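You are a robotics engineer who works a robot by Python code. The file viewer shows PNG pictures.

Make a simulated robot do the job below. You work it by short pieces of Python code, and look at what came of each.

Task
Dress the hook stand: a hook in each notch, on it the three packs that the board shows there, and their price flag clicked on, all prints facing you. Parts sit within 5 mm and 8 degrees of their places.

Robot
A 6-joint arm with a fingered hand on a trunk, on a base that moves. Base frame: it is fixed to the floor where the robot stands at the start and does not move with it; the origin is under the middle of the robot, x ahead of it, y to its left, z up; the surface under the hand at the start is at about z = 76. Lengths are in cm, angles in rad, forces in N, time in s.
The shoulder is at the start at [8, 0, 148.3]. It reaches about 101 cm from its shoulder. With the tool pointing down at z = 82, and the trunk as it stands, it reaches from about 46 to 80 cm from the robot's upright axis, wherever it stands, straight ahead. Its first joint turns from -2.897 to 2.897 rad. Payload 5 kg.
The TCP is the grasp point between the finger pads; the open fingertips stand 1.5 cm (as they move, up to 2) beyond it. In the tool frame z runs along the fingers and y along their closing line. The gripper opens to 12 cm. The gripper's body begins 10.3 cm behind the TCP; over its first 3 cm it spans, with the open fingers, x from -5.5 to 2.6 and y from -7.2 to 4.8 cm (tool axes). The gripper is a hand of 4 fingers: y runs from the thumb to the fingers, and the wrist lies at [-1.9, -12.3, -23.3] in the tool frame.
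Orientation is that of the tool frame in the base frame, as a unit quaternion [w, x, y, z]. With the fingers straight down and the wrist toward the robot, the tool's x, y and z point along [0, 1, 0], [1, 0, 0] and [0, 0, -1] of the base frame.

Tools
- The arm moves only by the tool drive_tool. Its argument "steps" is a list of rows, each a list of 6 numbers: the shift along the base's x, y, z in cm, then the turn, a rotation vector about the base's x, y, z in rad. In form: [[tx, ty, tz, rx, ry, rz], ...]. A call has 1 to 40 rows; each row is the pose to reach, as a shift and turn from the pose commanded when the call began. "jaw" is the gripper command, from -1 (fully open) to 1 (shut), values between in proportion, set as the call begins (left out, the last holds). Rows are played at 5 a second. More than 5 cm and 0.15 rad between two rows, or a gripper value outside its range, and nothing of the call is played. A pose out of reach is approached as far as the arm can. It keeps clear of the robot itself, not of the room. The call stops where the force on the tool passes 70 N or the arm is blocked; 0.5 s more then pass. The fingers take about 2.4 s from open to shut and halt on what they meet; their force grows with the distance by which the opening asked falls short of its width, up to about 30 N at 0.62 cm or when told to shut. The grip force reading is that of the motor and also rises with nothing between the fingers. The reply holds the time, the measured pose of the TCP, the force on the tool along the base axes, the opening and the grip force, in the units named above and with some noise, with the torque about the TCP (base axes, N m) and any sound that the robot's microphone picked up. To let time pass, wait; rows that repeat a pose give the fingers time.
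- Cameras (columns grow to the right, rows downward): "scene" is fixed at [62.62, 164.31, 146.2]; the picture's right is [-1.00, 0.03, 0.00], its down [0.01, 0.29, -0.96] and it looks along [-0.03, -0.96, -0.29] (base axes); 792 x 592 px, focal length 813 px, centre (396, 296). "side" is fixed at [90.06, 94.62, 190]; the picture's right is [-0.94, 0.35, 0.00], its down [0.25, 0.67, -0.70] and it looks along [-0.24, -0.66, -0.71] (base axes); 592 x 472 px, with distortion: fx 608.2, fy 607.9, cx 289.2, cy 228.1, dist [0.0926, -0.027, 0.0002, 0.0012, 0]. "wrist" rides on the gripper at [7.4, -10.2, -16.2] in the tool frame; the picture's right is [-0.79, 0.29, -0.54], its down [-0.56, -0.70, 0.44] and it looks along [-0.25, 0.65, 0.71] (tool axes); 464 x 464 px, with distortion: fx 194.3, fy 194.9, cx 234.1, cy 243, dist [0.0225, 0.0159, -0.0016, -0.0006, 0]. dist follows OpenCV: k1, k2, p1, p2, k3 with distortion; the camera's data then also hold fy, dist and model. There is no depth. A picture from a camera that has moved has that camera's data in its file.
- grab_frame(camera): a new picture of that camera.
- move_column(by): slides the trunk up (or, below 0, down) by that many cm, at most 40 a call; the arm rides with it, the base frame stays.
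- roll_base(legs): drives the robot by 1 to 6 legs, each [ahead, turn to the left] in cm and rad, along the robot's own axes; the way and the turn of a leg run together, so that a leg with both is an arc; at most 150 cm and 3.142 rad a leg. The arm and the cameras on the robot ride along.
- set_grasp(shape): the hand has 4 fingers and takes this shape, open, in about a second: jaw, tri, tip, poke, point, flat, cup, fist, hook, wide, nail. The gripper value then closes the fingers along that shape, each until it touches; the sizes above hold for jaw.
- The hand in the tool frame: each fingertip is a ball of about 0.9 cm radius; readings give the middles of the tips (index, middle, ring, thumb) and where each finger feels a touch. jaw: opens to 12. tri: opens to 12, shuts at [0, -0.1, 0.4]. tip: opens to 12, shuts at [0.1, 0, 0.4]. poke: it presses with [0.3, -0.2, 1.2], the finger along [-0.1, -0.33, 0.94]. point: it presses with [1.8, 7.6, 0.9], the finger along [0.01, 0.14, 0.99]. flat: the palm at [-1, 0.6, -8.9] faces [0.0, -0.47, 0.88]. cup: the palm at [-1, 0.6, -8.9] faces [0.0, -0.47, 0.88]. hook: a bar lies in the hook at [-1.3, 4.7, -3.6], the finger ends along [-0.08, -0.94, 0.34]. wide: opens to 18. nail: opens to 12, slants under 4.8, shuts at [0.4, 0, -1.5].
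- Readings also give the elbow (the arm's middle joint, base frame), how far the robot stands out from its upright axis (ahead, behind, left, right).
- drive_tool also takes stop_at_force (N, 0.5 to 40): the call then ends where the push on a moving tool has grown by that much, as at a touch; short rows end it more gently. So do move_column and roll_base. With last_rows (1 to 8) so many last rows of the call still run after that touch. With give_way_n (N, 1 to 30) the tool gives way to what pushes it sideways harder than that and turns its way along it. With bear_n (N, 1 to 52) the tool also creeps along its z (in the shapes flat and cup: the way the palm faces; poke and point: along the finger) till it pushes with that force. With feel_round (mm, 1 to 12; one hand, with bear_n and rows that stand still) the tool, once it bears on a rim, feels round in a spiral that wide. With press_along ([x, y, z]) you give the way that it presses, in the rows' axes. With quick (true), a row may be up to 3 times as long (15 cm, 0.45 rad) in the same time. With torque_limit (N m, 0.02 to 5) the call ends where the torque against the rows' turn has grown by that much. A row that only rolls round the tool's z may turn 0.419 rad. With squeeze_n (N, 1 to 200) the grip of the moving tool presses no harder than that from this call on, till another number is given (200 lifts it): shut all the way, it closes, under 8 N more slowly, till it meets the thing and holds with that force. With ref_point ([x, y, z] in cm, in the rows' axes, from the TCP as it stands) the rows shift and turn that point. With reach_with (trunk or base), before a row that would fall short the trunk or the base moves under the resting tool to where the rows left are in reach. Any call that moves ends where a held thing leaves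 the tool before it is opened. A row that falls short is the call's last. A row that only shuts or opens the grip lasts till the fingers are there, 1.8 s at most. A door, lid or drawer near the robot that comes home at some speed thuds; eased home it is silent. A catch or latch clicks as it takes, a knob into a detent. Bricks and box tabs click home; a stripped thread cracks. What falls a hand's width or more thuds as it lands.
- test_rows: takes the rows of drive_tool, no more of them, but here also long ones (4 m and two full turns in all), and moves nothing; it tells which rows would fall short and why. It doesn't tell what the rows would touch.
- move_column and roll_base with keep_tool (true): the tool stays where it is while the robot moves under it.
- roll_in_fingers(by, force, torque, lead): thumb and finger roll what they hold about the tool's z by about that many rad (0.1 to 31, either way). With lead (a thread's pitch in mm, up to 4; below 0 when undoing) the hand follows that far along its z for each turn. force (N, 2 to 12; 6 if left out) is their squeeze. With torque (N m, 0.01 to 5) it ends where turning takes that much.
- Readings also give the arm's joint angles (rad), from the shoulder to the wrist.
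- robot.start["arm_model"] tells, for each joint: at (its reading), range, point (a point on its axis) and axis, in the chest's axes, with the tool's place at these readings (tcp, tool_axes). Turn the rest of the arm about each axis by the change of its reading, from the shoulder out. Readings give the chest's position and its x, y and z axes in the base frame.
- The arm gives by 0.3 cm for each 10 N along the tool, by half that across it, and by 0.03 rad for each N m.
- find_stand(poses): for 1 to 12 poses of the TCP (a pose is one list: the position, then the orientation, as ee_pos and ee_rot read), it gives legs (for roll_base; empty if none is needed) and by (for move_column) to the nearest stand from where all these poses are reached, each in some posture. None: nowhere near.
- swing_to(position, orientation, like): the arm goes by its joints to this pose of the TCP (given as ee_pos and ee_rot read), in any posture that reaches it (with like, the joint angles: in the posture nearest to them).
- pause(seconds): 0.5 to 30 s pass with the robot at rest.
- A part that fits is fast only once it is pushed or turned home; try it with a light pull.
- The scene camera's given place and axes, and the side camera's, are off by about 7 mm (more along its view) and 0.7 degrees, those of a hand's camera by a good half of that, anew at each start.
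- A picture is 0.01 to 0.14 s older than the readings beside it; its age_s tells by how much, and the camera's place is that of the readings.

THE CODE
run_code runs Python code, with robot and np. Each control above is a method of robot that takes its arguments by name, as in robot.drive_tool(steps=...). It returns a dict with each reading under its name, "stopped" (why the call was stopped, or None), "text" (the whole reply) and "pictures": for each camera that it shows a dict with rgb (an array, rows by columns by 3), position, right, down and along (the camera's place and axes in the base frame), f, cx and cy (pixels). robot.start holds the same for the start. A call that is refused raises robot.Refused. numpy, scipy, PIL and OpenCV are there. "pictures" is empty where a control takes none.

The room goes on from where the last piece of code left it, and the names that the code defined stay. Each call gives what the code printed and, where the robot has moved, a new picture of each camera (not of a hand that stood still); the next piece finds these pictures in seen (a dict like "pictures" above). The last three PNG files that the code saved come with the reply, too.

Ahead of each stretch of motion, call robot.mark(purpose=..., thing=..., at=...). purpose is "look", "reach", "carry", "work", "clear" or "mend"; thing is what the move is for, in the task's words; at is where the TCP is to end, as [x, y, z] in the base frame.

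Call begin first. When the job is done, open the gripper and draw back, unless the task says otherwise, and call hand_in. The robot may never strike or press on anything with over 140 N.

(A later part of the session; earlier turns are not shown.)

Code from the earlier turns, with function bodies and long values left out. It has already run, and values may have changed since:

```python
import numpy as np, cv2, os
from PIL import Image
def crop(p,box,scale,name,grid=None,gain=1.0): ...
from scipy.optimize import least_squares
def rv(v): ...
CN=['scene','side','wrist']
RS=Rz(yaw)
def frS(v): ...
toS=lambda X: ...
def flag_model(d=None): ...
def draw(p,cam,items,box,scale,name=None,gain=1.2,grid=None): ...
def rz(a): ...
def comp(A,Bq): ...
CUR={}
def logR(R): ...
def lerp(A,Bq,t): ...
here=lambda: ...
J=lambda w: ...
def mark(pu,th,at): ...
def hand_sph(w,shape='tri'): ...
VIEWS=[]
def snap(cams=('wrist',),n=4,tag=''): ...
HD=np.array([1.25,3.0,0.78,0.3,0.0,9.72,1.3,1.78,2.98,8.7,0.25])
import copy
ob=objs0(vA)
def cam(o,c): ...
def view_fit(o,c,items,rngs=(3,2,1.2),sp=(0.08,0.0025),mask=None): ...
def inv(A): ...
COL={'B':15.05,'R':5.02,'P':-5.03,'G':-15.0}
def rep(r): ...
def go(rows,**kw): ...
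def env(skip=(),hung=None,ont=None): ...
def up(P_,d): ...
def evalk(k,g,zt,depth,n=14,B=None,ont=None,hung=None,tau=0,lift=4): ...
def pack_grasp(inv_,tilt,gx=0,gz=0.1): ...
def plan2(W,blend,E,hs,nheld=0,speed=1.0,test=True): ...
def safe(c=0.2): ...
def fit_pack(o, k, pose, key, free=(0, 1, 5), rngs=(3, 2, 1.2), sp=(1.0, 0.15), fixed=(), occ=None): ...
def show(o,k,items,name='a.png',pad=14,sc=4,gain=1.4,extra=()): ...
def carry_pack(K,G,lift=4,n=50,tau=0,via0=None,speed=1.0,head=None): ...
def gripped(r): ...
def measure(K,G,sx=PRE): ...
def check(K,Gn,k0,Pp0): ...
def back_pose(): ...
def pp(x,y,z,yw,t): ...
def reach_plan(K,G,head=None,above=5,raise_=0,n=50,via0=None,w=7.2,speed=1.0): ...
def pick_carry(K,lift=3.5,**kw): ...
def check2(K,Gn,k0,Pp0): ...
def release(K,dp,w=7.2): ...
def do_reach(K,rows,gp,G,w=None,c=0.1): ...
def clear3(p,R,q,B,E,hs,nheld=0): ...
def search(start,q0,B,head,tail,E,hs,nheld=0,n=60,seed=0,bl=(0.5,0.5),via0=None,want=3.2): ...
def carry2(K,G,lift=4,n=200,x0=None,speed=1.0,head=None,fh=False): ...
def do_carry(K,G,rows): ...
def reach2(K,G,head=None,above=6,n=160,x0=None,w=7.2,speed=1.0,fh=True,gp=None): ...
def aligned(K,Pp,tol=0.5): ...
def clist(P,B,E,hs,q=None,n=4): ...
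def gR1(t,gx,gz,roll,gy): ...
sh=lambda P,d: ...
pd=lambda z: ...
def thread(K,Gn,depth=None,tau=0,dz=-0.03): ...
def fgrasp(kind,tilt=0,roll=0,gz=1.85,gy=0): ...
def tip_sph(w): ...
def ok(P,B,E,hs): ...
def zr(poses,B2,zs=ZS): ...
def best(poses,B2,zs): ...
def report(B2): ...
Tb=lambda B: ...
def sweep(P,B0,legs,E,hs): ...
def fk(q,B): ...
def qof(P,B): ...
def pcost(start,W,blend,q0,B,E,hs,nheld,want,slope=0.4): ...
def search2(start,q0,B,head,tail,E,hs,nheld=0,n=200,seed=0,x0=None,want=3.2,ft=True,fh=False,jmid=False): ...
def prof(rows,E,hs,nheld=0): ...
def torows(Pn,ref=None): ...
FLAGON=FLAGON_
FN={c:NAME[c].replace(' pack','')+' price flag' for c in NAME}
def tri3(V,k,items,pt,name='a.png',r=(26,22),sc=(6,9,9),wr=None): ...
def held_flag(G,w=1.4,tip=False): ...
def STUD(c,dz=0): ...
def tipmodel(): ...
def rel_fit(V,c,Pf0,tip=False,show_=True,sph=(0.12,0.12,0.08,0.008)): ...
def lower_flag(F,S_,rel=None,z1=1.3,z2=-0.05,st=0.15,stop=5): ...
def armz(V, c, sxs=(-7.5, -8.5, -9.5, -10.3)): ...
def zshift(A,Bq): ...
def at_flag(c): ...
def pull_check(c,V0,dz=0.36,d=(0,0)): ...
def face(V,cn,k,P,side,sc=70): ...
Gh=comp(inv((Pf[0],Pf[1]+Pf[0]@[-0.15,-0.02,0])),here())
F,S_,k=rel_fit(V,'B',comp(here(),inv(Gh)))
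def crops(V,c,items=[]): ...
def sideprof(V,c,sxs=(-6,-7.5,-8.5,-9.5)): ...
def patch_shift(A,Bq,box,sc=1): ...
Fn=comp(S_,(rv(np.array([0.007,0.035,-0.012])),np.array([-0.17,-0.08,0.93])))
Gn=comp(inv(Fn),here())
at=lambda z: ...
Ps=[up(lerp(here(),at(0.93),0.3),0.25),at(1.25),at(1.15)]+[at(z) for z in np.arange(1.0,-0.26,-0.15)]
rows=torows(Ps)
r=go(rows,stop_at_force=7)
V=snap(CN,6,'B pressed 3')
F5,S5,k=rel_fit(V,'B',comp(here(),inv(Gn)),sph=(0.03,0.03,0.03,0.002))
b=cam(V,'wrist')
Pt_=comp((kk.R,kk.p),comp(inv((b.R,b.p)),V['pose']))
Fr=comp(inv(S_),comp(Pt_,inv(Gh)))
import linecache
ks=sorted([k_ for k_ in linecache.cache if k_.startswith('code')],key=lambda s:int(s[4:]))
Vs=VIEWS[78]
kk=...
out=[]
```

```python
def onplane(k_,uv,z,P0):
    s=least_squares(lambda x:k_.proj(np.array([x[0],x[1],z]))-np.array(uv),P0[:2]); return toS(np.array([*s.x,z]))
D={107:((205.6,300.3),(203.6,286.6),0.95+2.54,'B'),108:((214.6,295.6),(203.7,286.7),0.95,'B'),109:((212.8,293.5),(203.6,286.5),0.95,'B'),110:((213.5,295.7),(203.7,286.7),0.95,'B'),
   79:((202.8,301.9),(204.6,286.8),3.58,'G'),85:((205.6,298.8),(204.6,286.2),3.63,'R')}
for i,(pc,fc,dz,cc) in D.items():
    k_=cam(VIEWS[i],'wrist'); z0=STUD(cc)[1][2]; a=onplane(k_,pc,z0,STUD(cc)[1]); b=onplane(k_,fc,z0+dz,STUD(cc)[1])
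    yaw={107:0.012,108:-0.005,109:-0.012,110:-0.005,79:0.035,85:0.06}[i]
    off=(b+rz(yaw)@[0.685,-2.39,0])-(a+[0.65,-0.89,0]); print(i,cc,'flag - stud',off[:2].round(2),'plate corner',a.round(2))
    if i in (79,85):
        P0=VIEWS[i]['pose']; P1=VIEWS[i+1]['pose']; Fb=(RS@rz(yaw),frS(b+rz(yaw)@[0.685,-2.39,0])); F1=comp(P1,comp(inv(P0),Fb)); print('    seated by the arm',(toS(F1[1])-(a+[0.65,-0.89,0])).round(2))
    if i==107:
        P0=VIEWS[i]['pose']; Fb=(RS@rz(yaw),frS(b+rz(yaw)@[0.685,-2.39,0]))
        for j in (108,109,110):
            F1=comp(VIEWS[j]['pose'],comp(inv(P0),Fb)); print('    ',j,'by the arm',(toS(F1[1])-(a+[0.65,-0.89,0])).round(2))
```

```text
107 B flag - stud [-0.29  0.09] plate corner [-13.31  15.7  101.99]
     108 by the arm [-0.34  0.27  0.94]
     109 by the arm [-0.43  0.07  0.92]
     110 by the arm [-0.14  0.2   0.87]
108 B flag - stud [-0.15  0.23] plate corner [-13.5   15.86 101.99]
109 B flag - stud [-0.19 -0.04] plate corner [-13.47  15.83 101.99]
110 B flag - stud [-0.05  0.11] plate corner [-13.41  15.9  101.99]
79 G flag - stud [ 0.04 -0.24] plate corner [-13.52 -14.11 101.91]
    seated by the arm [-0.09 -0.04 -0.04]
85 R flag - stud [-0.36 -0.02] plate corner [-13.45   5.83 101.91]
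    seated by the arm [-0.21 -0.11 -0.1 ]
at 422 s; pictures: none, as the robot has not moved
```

```python
out=[]; fm=flag_model()
for i,cc,P0 in ((79,'G',None),(85,'R',None),(107,'B',F),(110,'B',F5)):
    Fi,Si,ki=rel_fit(VIEWS[i],cc,STUD(cc,3.6) if P0 is None else P0,show_=False)
    Hh=(Si[0],Si[1]-Si[0]@[-9.72,0,0])
    print(i,'flag corner px',ki.proj(Fi[1]+Fi[0]@[-0.685,2.39,0]).round(2),'top',ki.proj(Fi[1]+Fi[0]@[-0.685,2.39,2.77]).round(2),'plate corner px',ki.proj(Si[1]+Si[0]@[-0.65,0.89,0]).round(2),'stud top px',ki.proj(Si[1]+[0,0,0.95]).round(2),'socket px',ki.proj(Fi[1]).round(2))
    out.append(draw(VIEWS[i]['wrist'],ki,[(fm,*Fi),(tipmodel(),*Hh)],(198,260,235,312),12,None,1.5))
Image.fromarray(np.hstack(out)).save('a.png')
```

```text
flag [ 0.149 -0.1   -0.001  0.006 -0.023  0.039] hook [-0.021  0.084  0.01  -0.001] cam [ 0.023  0.02   0.025  0.002 -0.     0.001] n [38, 9, 19, 32, 0, 42, 17]
REL [ 0.26  -0.184  3.584] sd [0.11  0.044 0.089] turn [ 0.006 -0.023  0.04 ]
79 flag corner px [204.03 286.56] top [214.05 277.26] plate corner px [202.33 302.75] stud top px [213.63 298.85] socket px [224.92 290.64]
flag [-0.143  0.04   0.06   0.016 -0.015  0.063] hook [-0.031 -0.061  0.077 -0.003] cam [-0.033  0.029  0.03   0.     0.     0.   ] n [35, 5, 25, 35, 1, 47, 18]
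REL [-0.022  0.101  3.585] sd [0.098 0.048 0.078] turn [ 0.016 -0.015  0.066]
85 flag corner px [204.23 284.76] top [214.54 275.75] plate corner px [205.38 299.6 ] stud top px [216.66 296.18] socket px [225.12 289.23]
flag [ 0.052 -0.009 -0.039 -0.01  -0.031  0.005] hook [-0.01  -0.019  0.058 -0.002] cam [-0.023 -0.022  0.028  0.002  0.     0.001] n [30, 4, 26, 36, 2, 50, 19]
REL [ 0.092 -0.074  3.371] sd [0.096 0.058 0.079] turn [-0.008 -0.034  0.024]
107 flag corner px [202.76 286.95] top [211.98 278.39] plate corner px [203.32 301.53] stud top px [214.64 297.94] socket px [223.8  291.62]
flag [ 0.068 -0.015  0.021 -0.006 -0.024  0.021] hook [ 0.048 -0.07   0.045 -0.001] cam [ 0.001 -0.042  0.047  0.001 -0.     0.   ] n [35, 2, 26, 39, 0, 48, 16]
REL [0.194 0.156 0.88 ] sd [0.071 0.1   0.084] turn [-0.008 -0.041  0.012]
110 flag corner px [203.19 286.69] top [212.14 278.58] plate corner px [213.02 297.03] stud top px [225.31 292.99] socket px [224.37 291.19]
at 422 s; pictures: a.png
```

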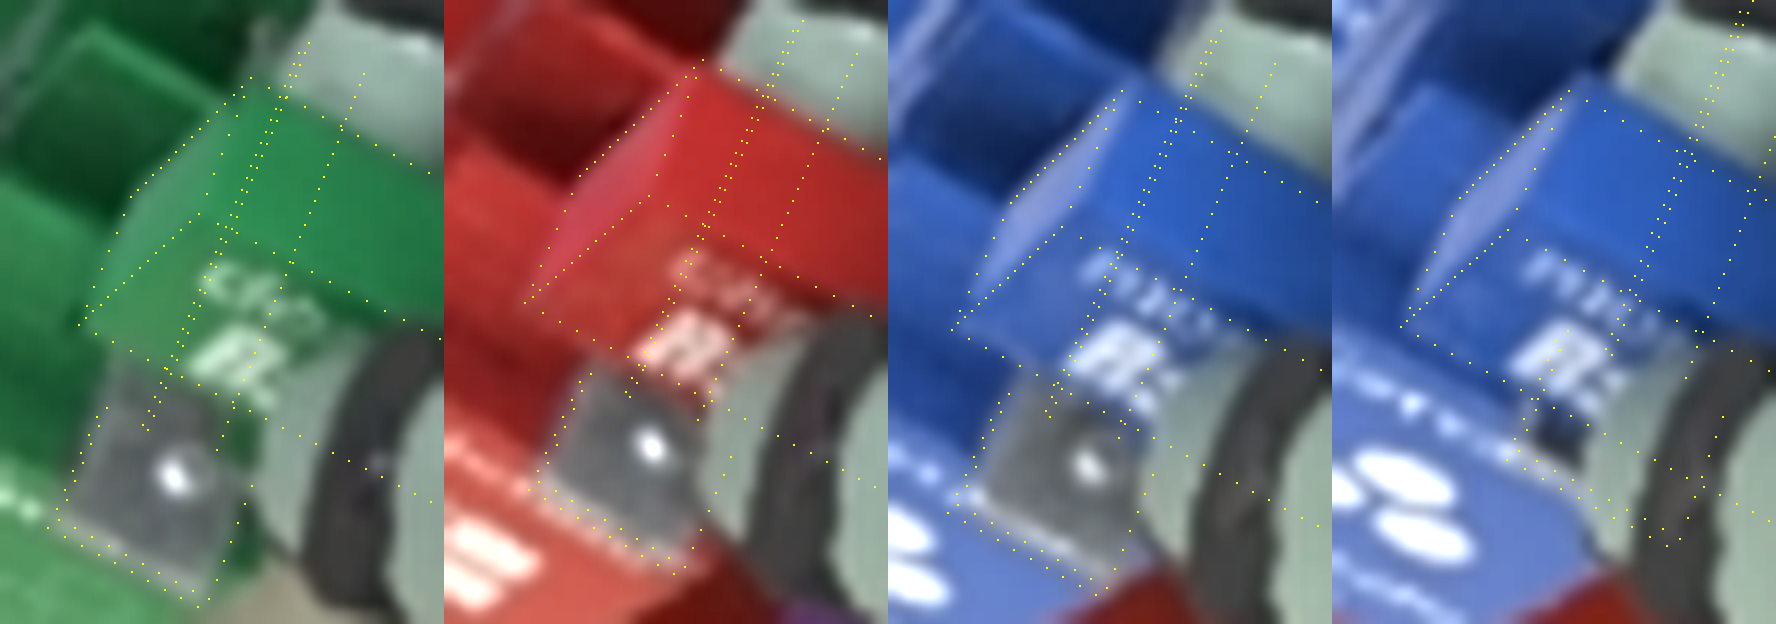

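```python
Fn=comp(S_,(rv(np.array([0.0,0.0,0.0])),np.array([0.03,0.15,0.90])))
Gn=comp(inv(Fn),here()); at=lambda z:comp(comp(S_,(np.eye(3),np.array([0,0,z]))),Gn)
Ps=[up(lerp(here(),at(0.90),0.3),0.25),at(1.22),at(1.12)]+[at(z) for z in np.arange(1.0,-0.26,-0.15)]
rows=torows(Ps); print(np.round(rows[:4],3))
r=go(rows,stop_at_force=7); print('flag rel stud by the arm',comp(inv(S_),comp(here(),inv(Gn)))[1].round(2),len(Ps),'rows',r['torque'])
V=snap(CN,6,'B pressed 4'); F6,S6,k=rel_fit(V,'B',comp(here(),inv(Gn)),sph=(0.1,0.1,0.03,0.002))
Image.fromarray(np.hstack([crop(VIEWS[i]['wrist'],(201,275,231,311),15,None,5,1.5) for i in (109,110,-1)])).save('b.png')
```

```text
[[-0.014 -0.044  0.25   0.     0.     0.   ]
 [-0.054 -0.145  0.319 -0.     0.     0.   ]
 [-0.051 -0.145  0.219 -0.     0.     0.   ]
 [-0.048 -0.146  0.099 -0.     0.     0.   ]]
stop:  | time 424.8 ee_pos [63.62, -1.13, 104.27] force [-1.8, -0.4, 5.1] grip_width 0.87 gripper_force 11.9 touch [[1.04, 0.38, 0.55], [-1.16, 0.3, 0.52], None, [-0.01, -1.07, 0.29]] | z_trunk 146.03
  >> heard snap
flag rel stud by the arm [-0.03 -0.01 -0.18] 12 rows [-0.01, -0.06, 0.03]
flag [ 0.096 -0.049  0.186 -0.011 -0.039 -0.025] hook [ 0.112 -0.051  0.011 -0.   ] cam [ 0.099 -0.056  0.099  0.    -0.002  0.   ] n [36, 4, 29, 38, 1, 49, 15]
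REL [-0.043 -0.004 -0.   ] sd [0.07  0.081 0.056] turn [-0.01  -0.039 -0.024]
at 425 s; pictures: scene, wrist, side, a.png, b.png
```

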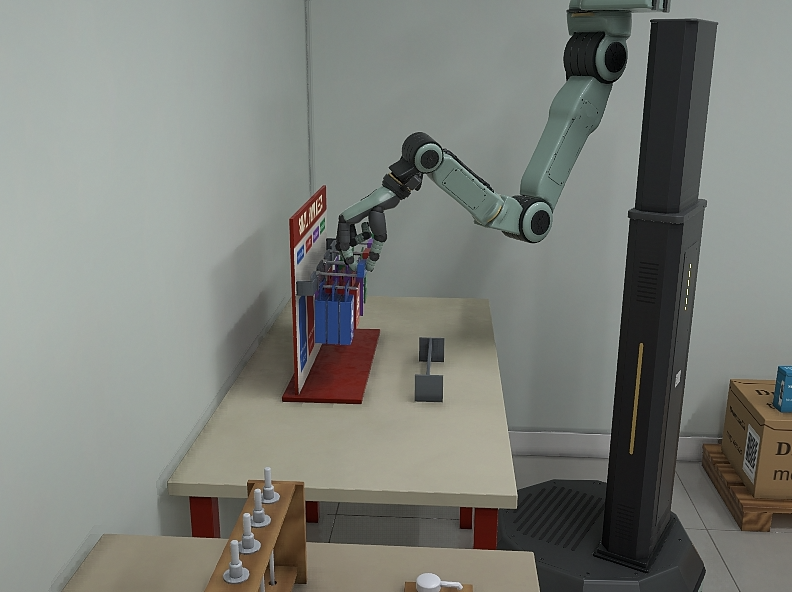

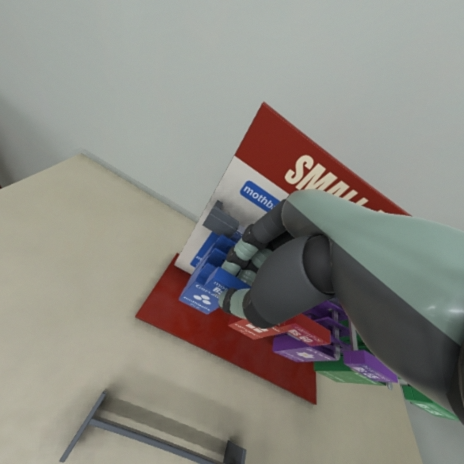

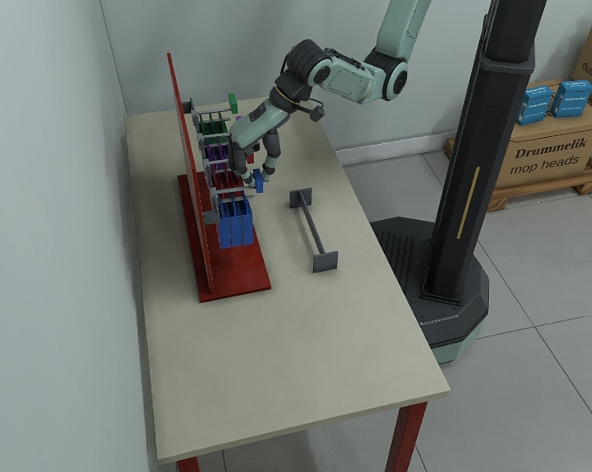

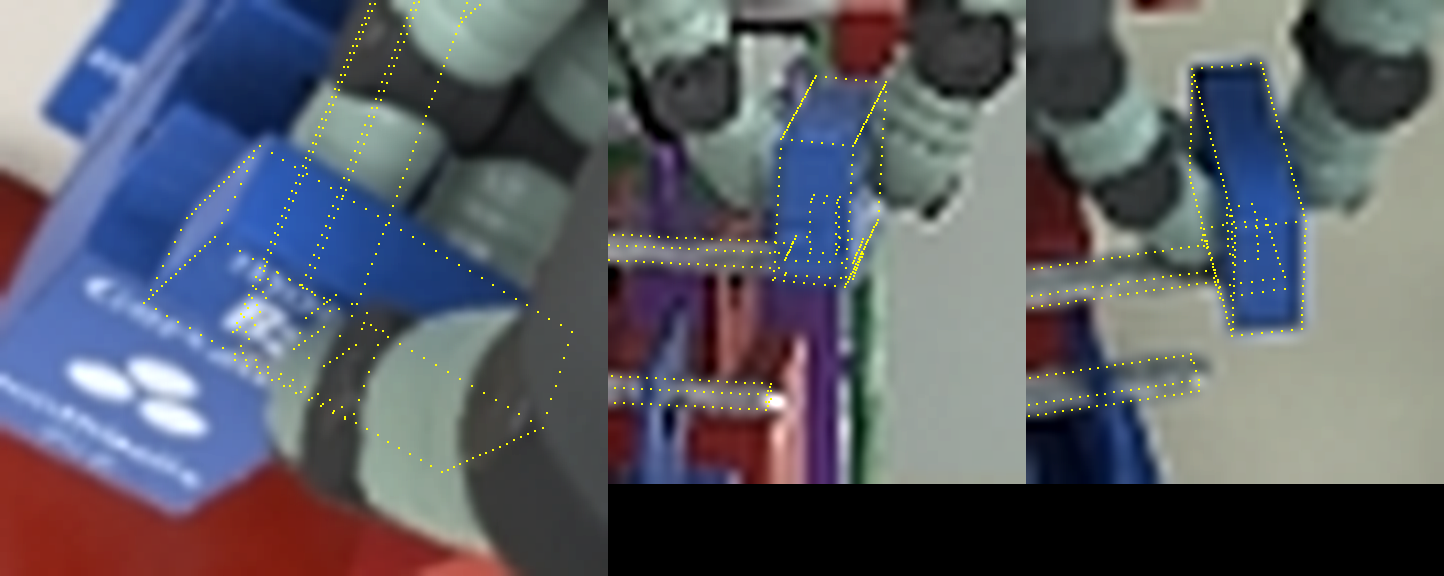

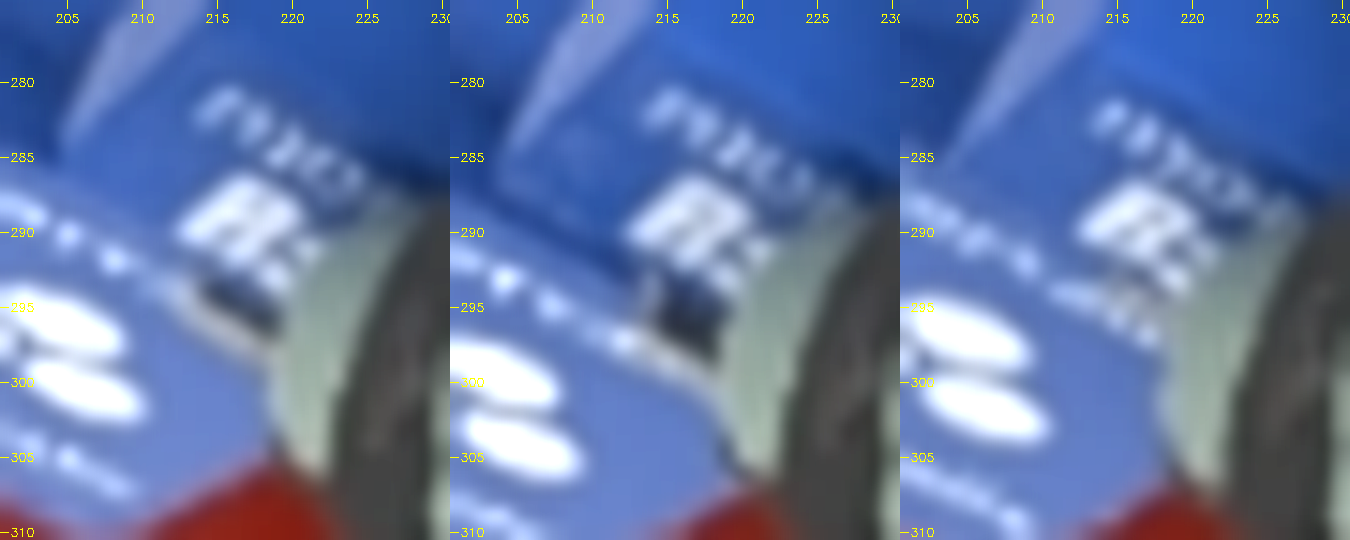

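```python
mark('work',FN['B'],here()[1]+[0,0,0.5])
r=pull_check('B',V,dz=0.5,d=(-0.03,0))
```

```text
stop:  | time 426.0 ee_pos [63.68, -1.04, 104.49] force [0.6, -0.5, -1.0] mean force [0.13, -0.23, -1.4] grip_width 0.87 gripper_force 12.1 touch [[1.18, 0.64, 0.48], [-1.09, 0.4, 0.5], None, [0.09, -1.06, 0.35]] | z_trunk 146.11
hook arm rose by [0.04 0.02 0.08 0.14]
at 426 s; pictures: scene, wrist, side, a.png
```

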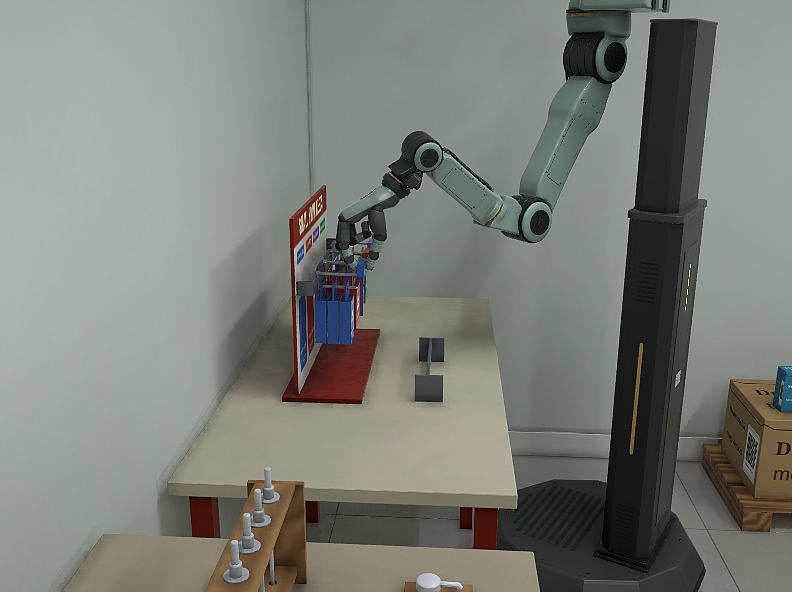

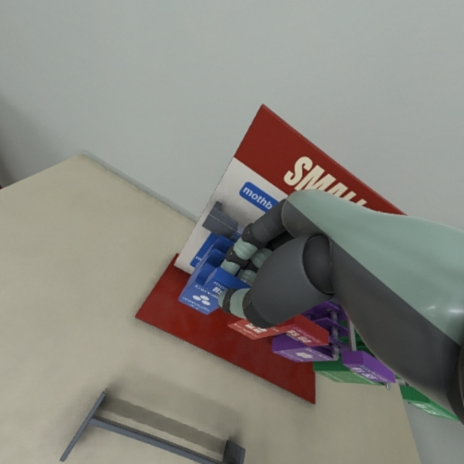

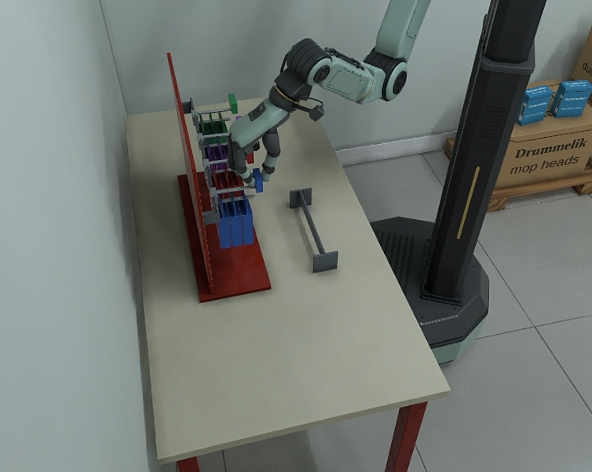

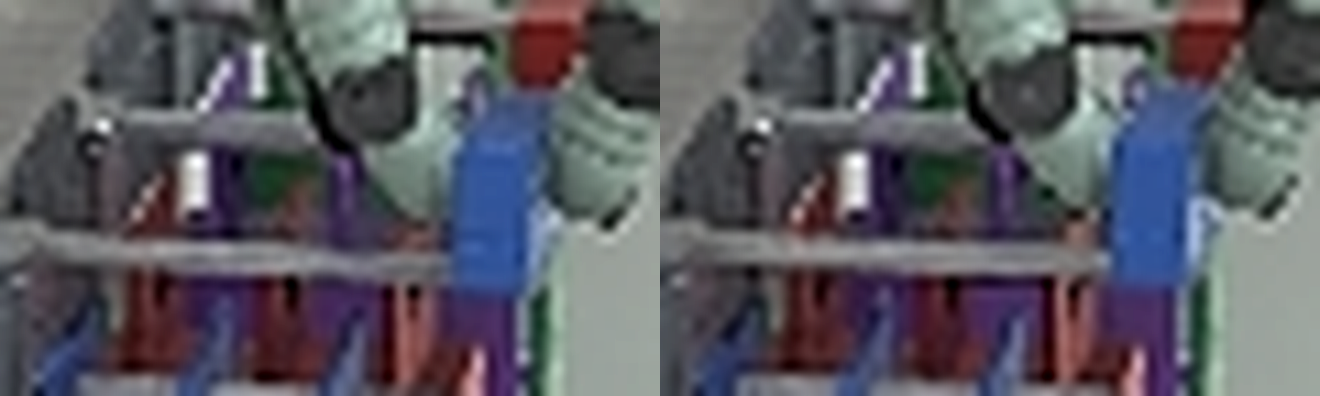

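```python
E=env(); P=here()
Pend=(P[0],frS([-33,11,111.5]))
mark('clear',FN['B'],Pend[1])
r=go([[0,0,-0.08,0,0,0]],jaw=J(3.4)); FLAGON.add('B'); E=env()
W=[up(here(),4.5),sh(here(),[-5,-1,7]),Pend]
for w_ in (3.4,12):
    rows=plan2(W,[0.5,0.5,0.5],E,hand_sph(w_),0,0.8); prof(rows,E,hand_sph(w_))
V=snap(CN,5,'flag on B'); F7,S7,k=rel_fit(V,'B',F6,sph=(0.1,0.1,0.05,0.002))
```

```text
stop:  | time 427.7 ee_pos [63.66, -1.01, 104.47] force [-0.7, -0.1, -0.2] grip_width 3.3 gripper_force 0.0 | z_trunk 146.11
10 rows {'joint': (-0.062, 4, 0.97), 'clear': (0.6, 'flagB/15', 0.0), 'mid': 3.7, 'sing': 1.62, 'q': array([-1.45,  0.19,  2.42, -0.54, -2.07,  0.6 ]), 'score': -0.41333333333333333}
   SHORT row 8, 9, 10 (row 8: joint 5 at its end (1 is at the shoulder); short by 0.9 cm and 0.0 rad; the last pose is in reach with the trunk moved by 5.0 cm; with reach_with the robot looks for a place from which the rows are in reach)
[-13  15 105] flagB/15 0.65 s6.4 | [-13  15 108] flagB/15 2.17 s6.2 | [-15  14 110] flagB/5 3.97 s5.9 | [-18  14 111] flagB/5 5.22 s5.7 | [-21  13 111] flagB/5 7.18 s5.6 | [-25  13 112] flagB/5 9.81 s5.4 | [-28  12 112] flagB/6 12.35 s5.3 | [-31  11 112] flagB/6 14.40 s5.3 | [-32  11 112] flagR/6 15.69 s5.2 | [-33  11 112] flagR/6 16.23 s5.2
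10 rows {'joint': (-0.062, 4, 0.97), 'clear': (1.13, 'armB/5', 0.0), 'mid': 5.1, 'sing': 1.62, 'q': array([-1.45,  0.19,  2.42, -0.54, -2.07,  0.6 ]), 'score': -0.41333333333333333}
   SHORT row 8, 9, 10 (row 8: joint 5 at its end (1 is at the shoulder); short by 0.9 cm and 0.0 rad; the last pose is in reach with the trunk moved by 5.0 cm; with reach_with the robot looks for a place from which the rows are in reach)
[-13  15 105] bar/5 1.88 s6.4 | [-13  15 108] bar/5 3.63 s6.2 | [-15  14 110] flagB/5 5.60 s5.9 | [-18  14 111] flagB/5 5.07 s5.7 | [-21  13 111] flagB/5 5.39 s5.6 | [-25  13 112] flagB/5 6.81 s5.4 | [-28  12 112] flagB/0 9.12 s5.3 | [-31  11 112] flagB/0 11.15 s5.3 | [-32  11 112] flagB/0 12.52 s5.2 | [-33  11 112] flagB/0 13.10 s5.2
flag [ 0.02  -0.005  0.117 -0.016  0.01   0.003] hook [-0.002 -0.091  0.013 -0.   ] cam [ 0.121 -0.02   0.048  0.001 -0.002  0.001] n [39, 7, 28, 38, 1, 48, 16]
REL [0.093 0.032 0.111] sd [0.103 0.044 0.066] turn [-0.026 -0.029 -0.022]
at 428 s; pictures: scene, wrist, side, a.png
```

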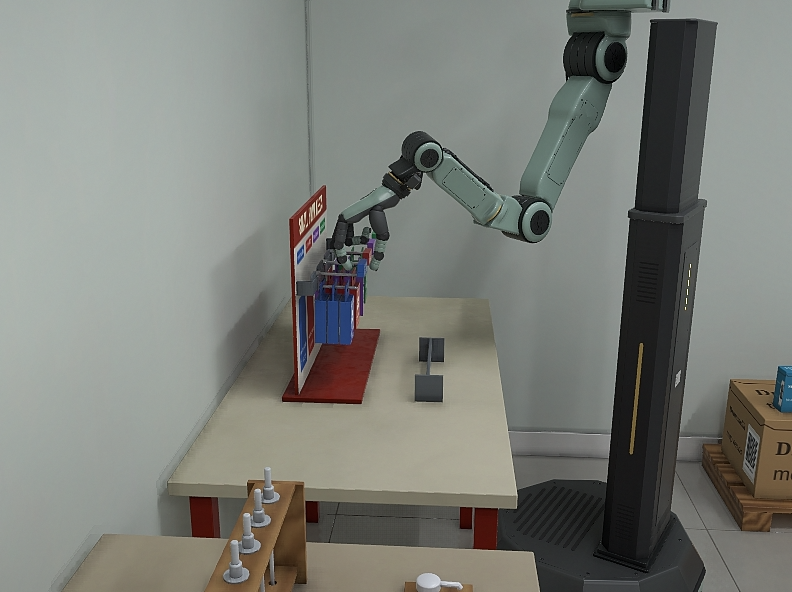

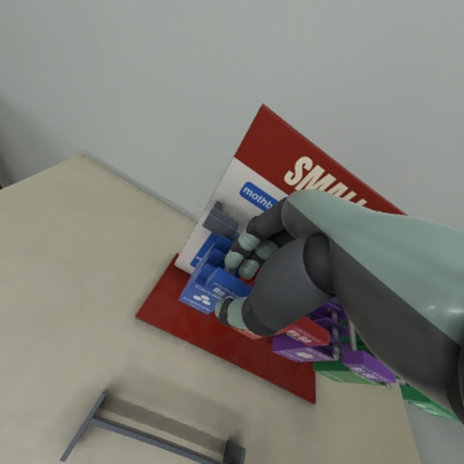

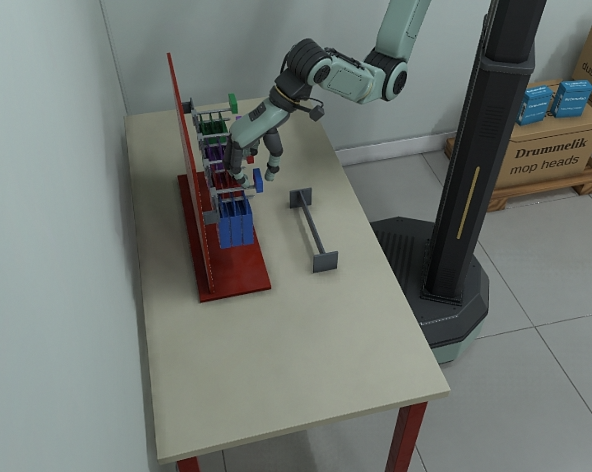

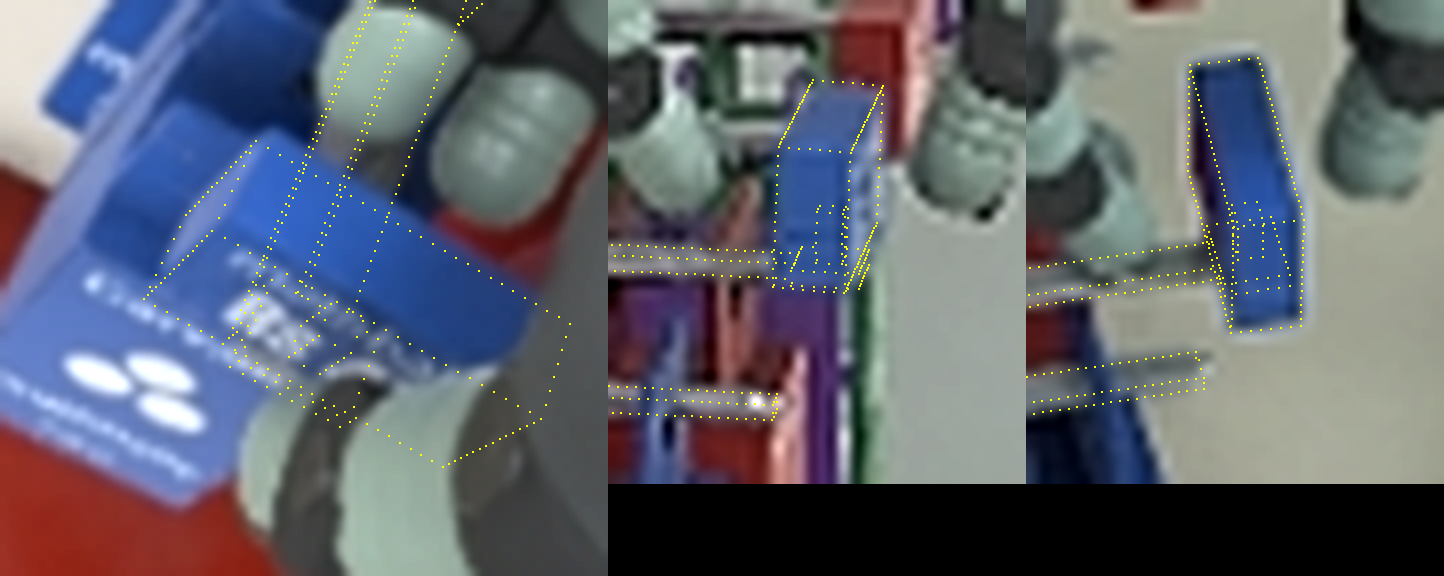

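```python
P=here()
for ty in (-0.25,-0.4,-0.55):
  for yz in (0,-0.2):
    for pos in ([-30,12,112],[-29,8,113]):
        Pe=(rz(yz)@rv(RS@np.array([0,ty,0]))@P[0],frS(pos)); q=qof(Pe,CUR['B']); b=cam(V,'wrist'); Pc=comp(Pe,comp(inv(V['pose']),(b.R,b.p))); kk=copy.copy(b); kk.R,kk.p=Pc
        print(ty,yz,pos,q.round(2),np.round(clear3(Pe[1],Pe[0],q,CUR['B'],E,hand_sph(12),0),1),[kk.proj(STUD(cc,1.4)[1]).round(0).tolist() for cc in 'BRPG'])
```

```text
-0.25 0 [-30, 12, 112] [-1.53  0.11  2.39 -0.71 -1.79  0.64] [12.   6.1] [[213.0, 236.0], [255.0, 262.0], [293.0, 285.0], [329.0, 306.0]]
-0.25 0 [-29, 8, 113] [-1.43  0.08  2.48 -0.64 -1.8   0.56] [11.8  5.9] [[191.0, 232.0], [235.0, 258.0], [275.0, 282.0], [312.0, 304.0]]
-0.25 -0.2 [-30, 12, 112] [-1.59  0.17  2.31 -0.88 -1.89  0.77] [12.   5.8] [[197.0, 230.0], [241.0, 250.0], [279.0, 267.0], [311.0, 281.0]]
-0.25 -0.2 [-29, 8, 113] [-1.51  0.13  2.41 -0.84 -1.89  0.69] [12.  6.] [[173.0, 228.0], [222.0, 249.0], [262.0, 267.0], [297.0, 281.0]]
-0.4 0 [-30, 12, 112] [-1.6   0.02  2.39 -0.84 -1.63  0.72] [12.8  5.8] [[206.0, 248.0], [247.0, 273.0], [286.0, 296.0], [321.0, 317.0]]
-0.4 0 [-29, 8, 113] [-1.5  -0.02  2.48 -0.77 -1.62  0.64] [12.8  6.2] [[184.0, 244.0], [228.0, 270.0], [268.0, 293.0], [305.0, 315.0]]
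-0.4 -0.2 [-30, 12, 112] [-1.67  0.1   2.29 -1.02 -1.77  0.84] [12.9  5.2] [[189.0, 242.0], [233.0, 262.0], [271.0, 279.0], [302.0, 293.0]]
-0.4 -0.2 [-29, 8, 113] [-1.59  0.05  2.39 -0.97 -1.75  0.77] [12.9  5.9] [[166.0, 240.0], [214.0, 261.0], [255.0, 279.0], [289.0, 293.0]]
-0.55 0 [-30, 12, 112] [-1.67 -0.06  2.36 -0.98 -1.49  0.82] [13.8  5.8] [[198.0, 261.0], [240.0, 286.0], [280.0, 308.0], [316.0, 328.0]]
-0.55 0 [-29, 8, 113] [-1.57 -0.12  2.45 -0.91 -1.45  0.75] [13.8  6. ] [[176.0, 257.0], [221.0, 282.0], [262.0, 306.0], [300.0, 327.0]]
-0.55 -0.2 [-30, 12, 112] [-1.73  0.04  2.25 -1.16 -1.66  0.93] [13.9  5.1] [[182.0, 254.0], [226.0, 275.0], [263.0, 291.0], [295.0, 306.0]]
-0.55 -0.2 [-29, 8, 113] [-1.66 -0.02  2.36 -1.11 -1.63  0.86] [13.9  5.7] [[158.0, 252.0], [207.0, 274.0], [248.0, 291.0], [282.0, 306.0]]
at 428 s; pictures: none, as the robot has not moved
```

```python
for ty in (-0.1,-0.25,-0.4):
  for yz in (0,-0.25):
    for pos in ([-30,-2,106],[-30,-8,107],[-28,-8,109],[-31,0,103]):
        Pe=(rz(yz)@rv(RS@np.array([0,ty,0]))@P[0],frS(pos))
        try: q=qof(Pe,CUR['B'])
        except Exception as e: print('no',pos); continue
        Pc=comp(Pe,comp(inv(V['pose']),(b.R,b.p))); kk=copy.copy(b); kk.R,kk.p=Pc
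        print(ty,yz,pos,q.round(2),np.round(clear3(Pe[1],Pe[0],q,CUR['B'],E,hand_sph(12),0),1),[kk.proj(STUD(cc,1.4)[1]).round(0).tolist() for cc in 'BG'],[kk.proj(frS([-10,COL[cc],90])).round(0).tolist() for cc in 'BPG'])
```

```text
-0.1 0 [-30, -2, 106] [-1.09 -0.16  2.55 -0.33 -1.69  0.48] [8.6 4.8] [[162.0, 153.0], [307.0, 249.0]] [[154.0, 203.0], [232.0, 250.0], [267.0, 271.0]]
-0.1 0 [-30, -8, 107] [-0.85 -0.21  2.63 -0.17 -1.68  0.31] [8.9 2.9] [[125.0, 135.0], [278.0, 236.0]] [[127.0, 191.0], [209.0, 239.0], [244.0, 261.0]]
-0.1 0 [-28, -8, 109] [-0.82 -0.11  2.63 -0.15 -1.77  0.28] [7.9 5.4] [[115.0, 150.0], [271.0, 249.0]] [[120.0, 202.0], [202.0, 250.0], [238.0, 271.0]]
-0.1 0 [-31, 0, 103] [-1.19 -0.21  2.48 -0.39 -1.6   0.58] [9.2 4.2] [[182.0, 142.0], [328.0, 242.0]] [[168.0, 196.0], [247.0, 244.0], [281.0, 266.0]]
-0.1 -0.25 [-30, -2, 106] [-1.23 -0.11  2.51 -0.57 -1.81  0.72] [8.6 5.7] [[120.0, 147.0], [288.0, 228.0]] [[119.0, 203.0], [214.0, 239.0], [251.0, 252.0]]
-0.1 -0.25 [-30, -8, 107] [-1.02 -0.18  2.61 -0.45 -1.77  0.58] [8.9 4.1] [[65.0, 128.0], [260.0, 219.0]] [[82.0, 193.0], [188.0, 232.0], [227.0, 247.0]]
-0.1 -0.25 [-28, -8, 109] [-0.98 -0.09  2.6  -0.43 -1.84  0.51] [7.9 5.7] [[58.0, 149.0], [254.0, 234.0]] [[77.0, 207.0], [183.0, 244.0], [223.0, 258.0]]
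-0.1 -0.25 [-31, 0, 103] [-1.31 -0.15  2.44 -0.61 -1.75  0.83] [9.6 5.4] [[141.0, 132.0], [306.0, 218.0]] [[135.0, 193.0], [228.0, 231.0], [264.0, 245.0]]
-0.25 0 [-30, -2, 106] [-1.18 -0.28  2.56 -0.45 -1.48  0.56] [8.9 3.1] [[157.0, 167.0], [298.0, 258.0]] [[145.0, 218.0], [224.0, 264.0], [259.0, 284.0]]
-0.25 0 [-30, -8, 107] [-0.91 -0.35  2.64 -0.25 -1.42  0.37] [ 9.3 -0.4] [[120.0, 150.0], [270.0, 246.0]] [[117.0, 206.0], [200.0, 254.0], [236.0, 275.0]]
-0.25 0 [-28, -8, 109] [-0.87 -0.25  2.65 -0.22 -1.51  0.32] [8.5 1.9] [[110.0, 164.0], [263.0, 259.0]] [[109.0, 217.0], [194.0, 265.0], [230.0, 285.0]]
-0.25 0 [-31, 0, 103] [-1.28 -0.31  2.48 -0.53 -1.41  0.69] [9.7 3.5] [[176.0, 157.0], [317.0, 251.0]] [[160.0, 211.0], [238.0, 258.0], [273.0, 278.0]]
-0.25 -0.25 [-30, -2, 106] [-1.34 -0.2   2.5  -0.73 -1.66  0.81] [9. 5.] [[116.0, 160.0], [279.0, 238.0]] [[109.0, 217.0], [206.0, 253.0], [242.0, 266.0]]
-0.25 -0.25 [-30, -8, 107] [-1.13 -0.29  2.61 -0.59 -1.58  0.68] [9.4 2.6] [[62.0, 141.0], [251.0, 231.0]] [[70.0, 207.0], [179.0, 247.0], [219.0, 261.0]]
-0.25 -0.25 [-28, -8, 109] [-1.08 -0.2   2.61 -0.56 -1.64  0.6 ] [8.6 3.9] [[52.0, 160.0], [247.0, 244.0]] [[63.0, 222.0], [174.0, 259.0], [215.0, 272.0]]
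-0.25 -0.25 [-31, 0, 103] [-1.42 -0.23  2.42 -0.77 -1.63  0.93] [9.8 5.2] [[138.0, 146.0], [295.0, 229.0]] [[126.0, 207.0], [219.0, 245.0], [255.0, 259.0]]
-0.4 0 [-30, -2, 106] [-1.27 -0.38  2.53 -0.61 -1.27  0.7 ] [9.5 2.5] [[151.0, 181.0], [289.0, 268.0]] [[135.0, 233.0], [216.0, 279.0], [251.0, 298.0]]
-0.4 0 [-30, -8, 107] [-0.98 -0.48  2.62 -0.38 -1.15  0.48] [10.  -2.1] [[114.0, 165.0], [262.0, 256.0]] [[106.0, 222.0], [191.0, 269.0], [228.0, 289.0]]
-0.4 0 [-28, -8, 109] [-0.93 -0.39  2.64 -0.32 -1.24  0.39] [ 9.4 -1.1] [[103.0, 178.0], [256.0, 269.0]] [[96.0, 233.0], [185.0, 280.0], [223.0, 300.0]]
-0.4 0 [-31, 0, 103] [-1.37 -0.4   2.45 -0.71 -1.25  0.84] [10.   3.6] [[171.0, 172.0], [306.0, 260.0]] [[151.0, 226.0], [230.0, 272.0], [265.0, 292.0]]
-0.4 -0.25 [-30, -2, 106] [-1.44 -0.28  2.46 -0.89 -1.54  0.94] [9.6 5. ] [[111.0, 172.0], [270.0, 250.0]] [[98.0, 232.0], [197.0, 268.0], [233.0, 281.0]]
-0.4 -0.25 [-30, -8, 107] [-1.25 -0.4   2.57 -0.77 -1.42  0.83] [10.   2.2] [[57.0, 153.0], [243.0, 242.0]] [[56.0, 222.0], [170.0, 262.0], [210.0, 276.0]]
-0.4 -0.25 [-28, -8, 109] [-1.18 -0.31  2.59 -0.72 -1.45  0.72] [9.4 2.6] [[45.0, 170.0], [239.0, 255.0]] [[46.0, 236.0], [165.0, 274.0], [206.0, 288.0]]
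-0.4 -0.25 [-31, 0, 103] [-1.53 -0.29  2.37 -0.94 -1.53  1.06] [10.1  5.6] [[135.0, 159.0], [284.0, 240.0]] [[116.0, 221.0], [211.0, 259.0], [246.0, 273.0]]
at 428 s; pictures: none, as the robot has not moved
```

```python
Pe=(rz(-0.2)@rv(RS@np.array([0,-0.15,0]))@P[0],frS([-33,0,106]))
Pm=lerp(P,Pe,0.35); Pm=(Pm[0],frS([-21,11.5,111.5]))
W=[up(here(),5),Pm,Pe]
for w_ in (3.4,12):
    rows=plan2(W,[0.5,0.5,0.5],E,hand_sph(w_),0,0.8); prof(rows,E,hand_sph(w_))
safe(0.9)
mark('clear',FN['B'],Pe[1])
r=go(rows,jaw=-1)
V=snap(CN,8,'end')
crop(V['wrist'],(60,30,340,290),5,'a.png',None,1.3)
Image.fromarray(np.hstack([crop(V['scene'],(275,175,395,410),4,None,None,1.3),crop(V['side'],(160,45,290,280),4,None,None,1.3)])).save('b.png')
```

```text
12 rows {'joint': (0.032, 2, 0.98), 'clear': (0.6, 'flagB/15', 0.0), 'mid': 3.9, 'sing': 1.62, 'q': array([-1.39, -0.17,  2.53, -0.67, -1.79,  0.79]), 'score': 0.21333333333333335}
[-13  15 105] flagB/15 0.64 s6.4 | [-13  15 107] flagB/15 1.94 s6.3 | [-14  14 110] flagB/5 3.60 s6.0 | [-17  13 111] flagB/5 4.77 s5.9 | [-20  11 111] flagB/0 6.14 s5.8 | [-23   9 110] flagR/5 7.63 s5.8 | [-25   7 109] flagR/0 9.23 s5.9 | [-28   5 108] flagR/6 10.63 s6.0 | [-30   3 107] flagR/6 12.34 s6.1 | [-32   1 107] flagP/7 13.67 s5.9 | [-33   0 106] flagP/7 14.39 s5.6 | [-33   0 106] flagP/7 14.72 s5.4
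12 rows {'joint': (0.032, 2, 0.98), 'clear': (1.13, 'armB/5', 0.0), 'mid': 5.0, 'sing': 1.62, 'q': array([-1.39, -0.17,  2.53, -0.67, -1.79,  0.79]), 'score': 0.21333333333333335}
[-13  15 105] bar/5 1.84 s6.4 | [-13  15 107] bar/5 3.40 s6.3 | [-14  14 110] flagB/5 5.58 s6.0 | [-17  13 111] flagB/5 5.05 s5.9 | [-20  11 111] flagB/0 5.20 s5.8 | [-23   9 110] flagR/5 5.13 s5.8 | [-25   7 109] flagR/0 6.01 s5.9 | [-28   5 108] flagR/0 7.30 s6.0 | [-30   3 107] flagR/0 8.92 s6.1 | [-32   1 107] flagR/0 10.39 s5.9 | [-33   0 106] flagR/0 11.47 s5.6 | [-33   0 106] flagP/0 11.83 s5.4
stop:  | time 430.5 ee_pos [41.8, -13.88, 105.89] force [0.0, -0.5, -0.2] grip_width 11.89 gripper_force 0.0 | z_trunk 146.11
at 430 s; pictures: scene, wrist, side, a.png, b.png
```

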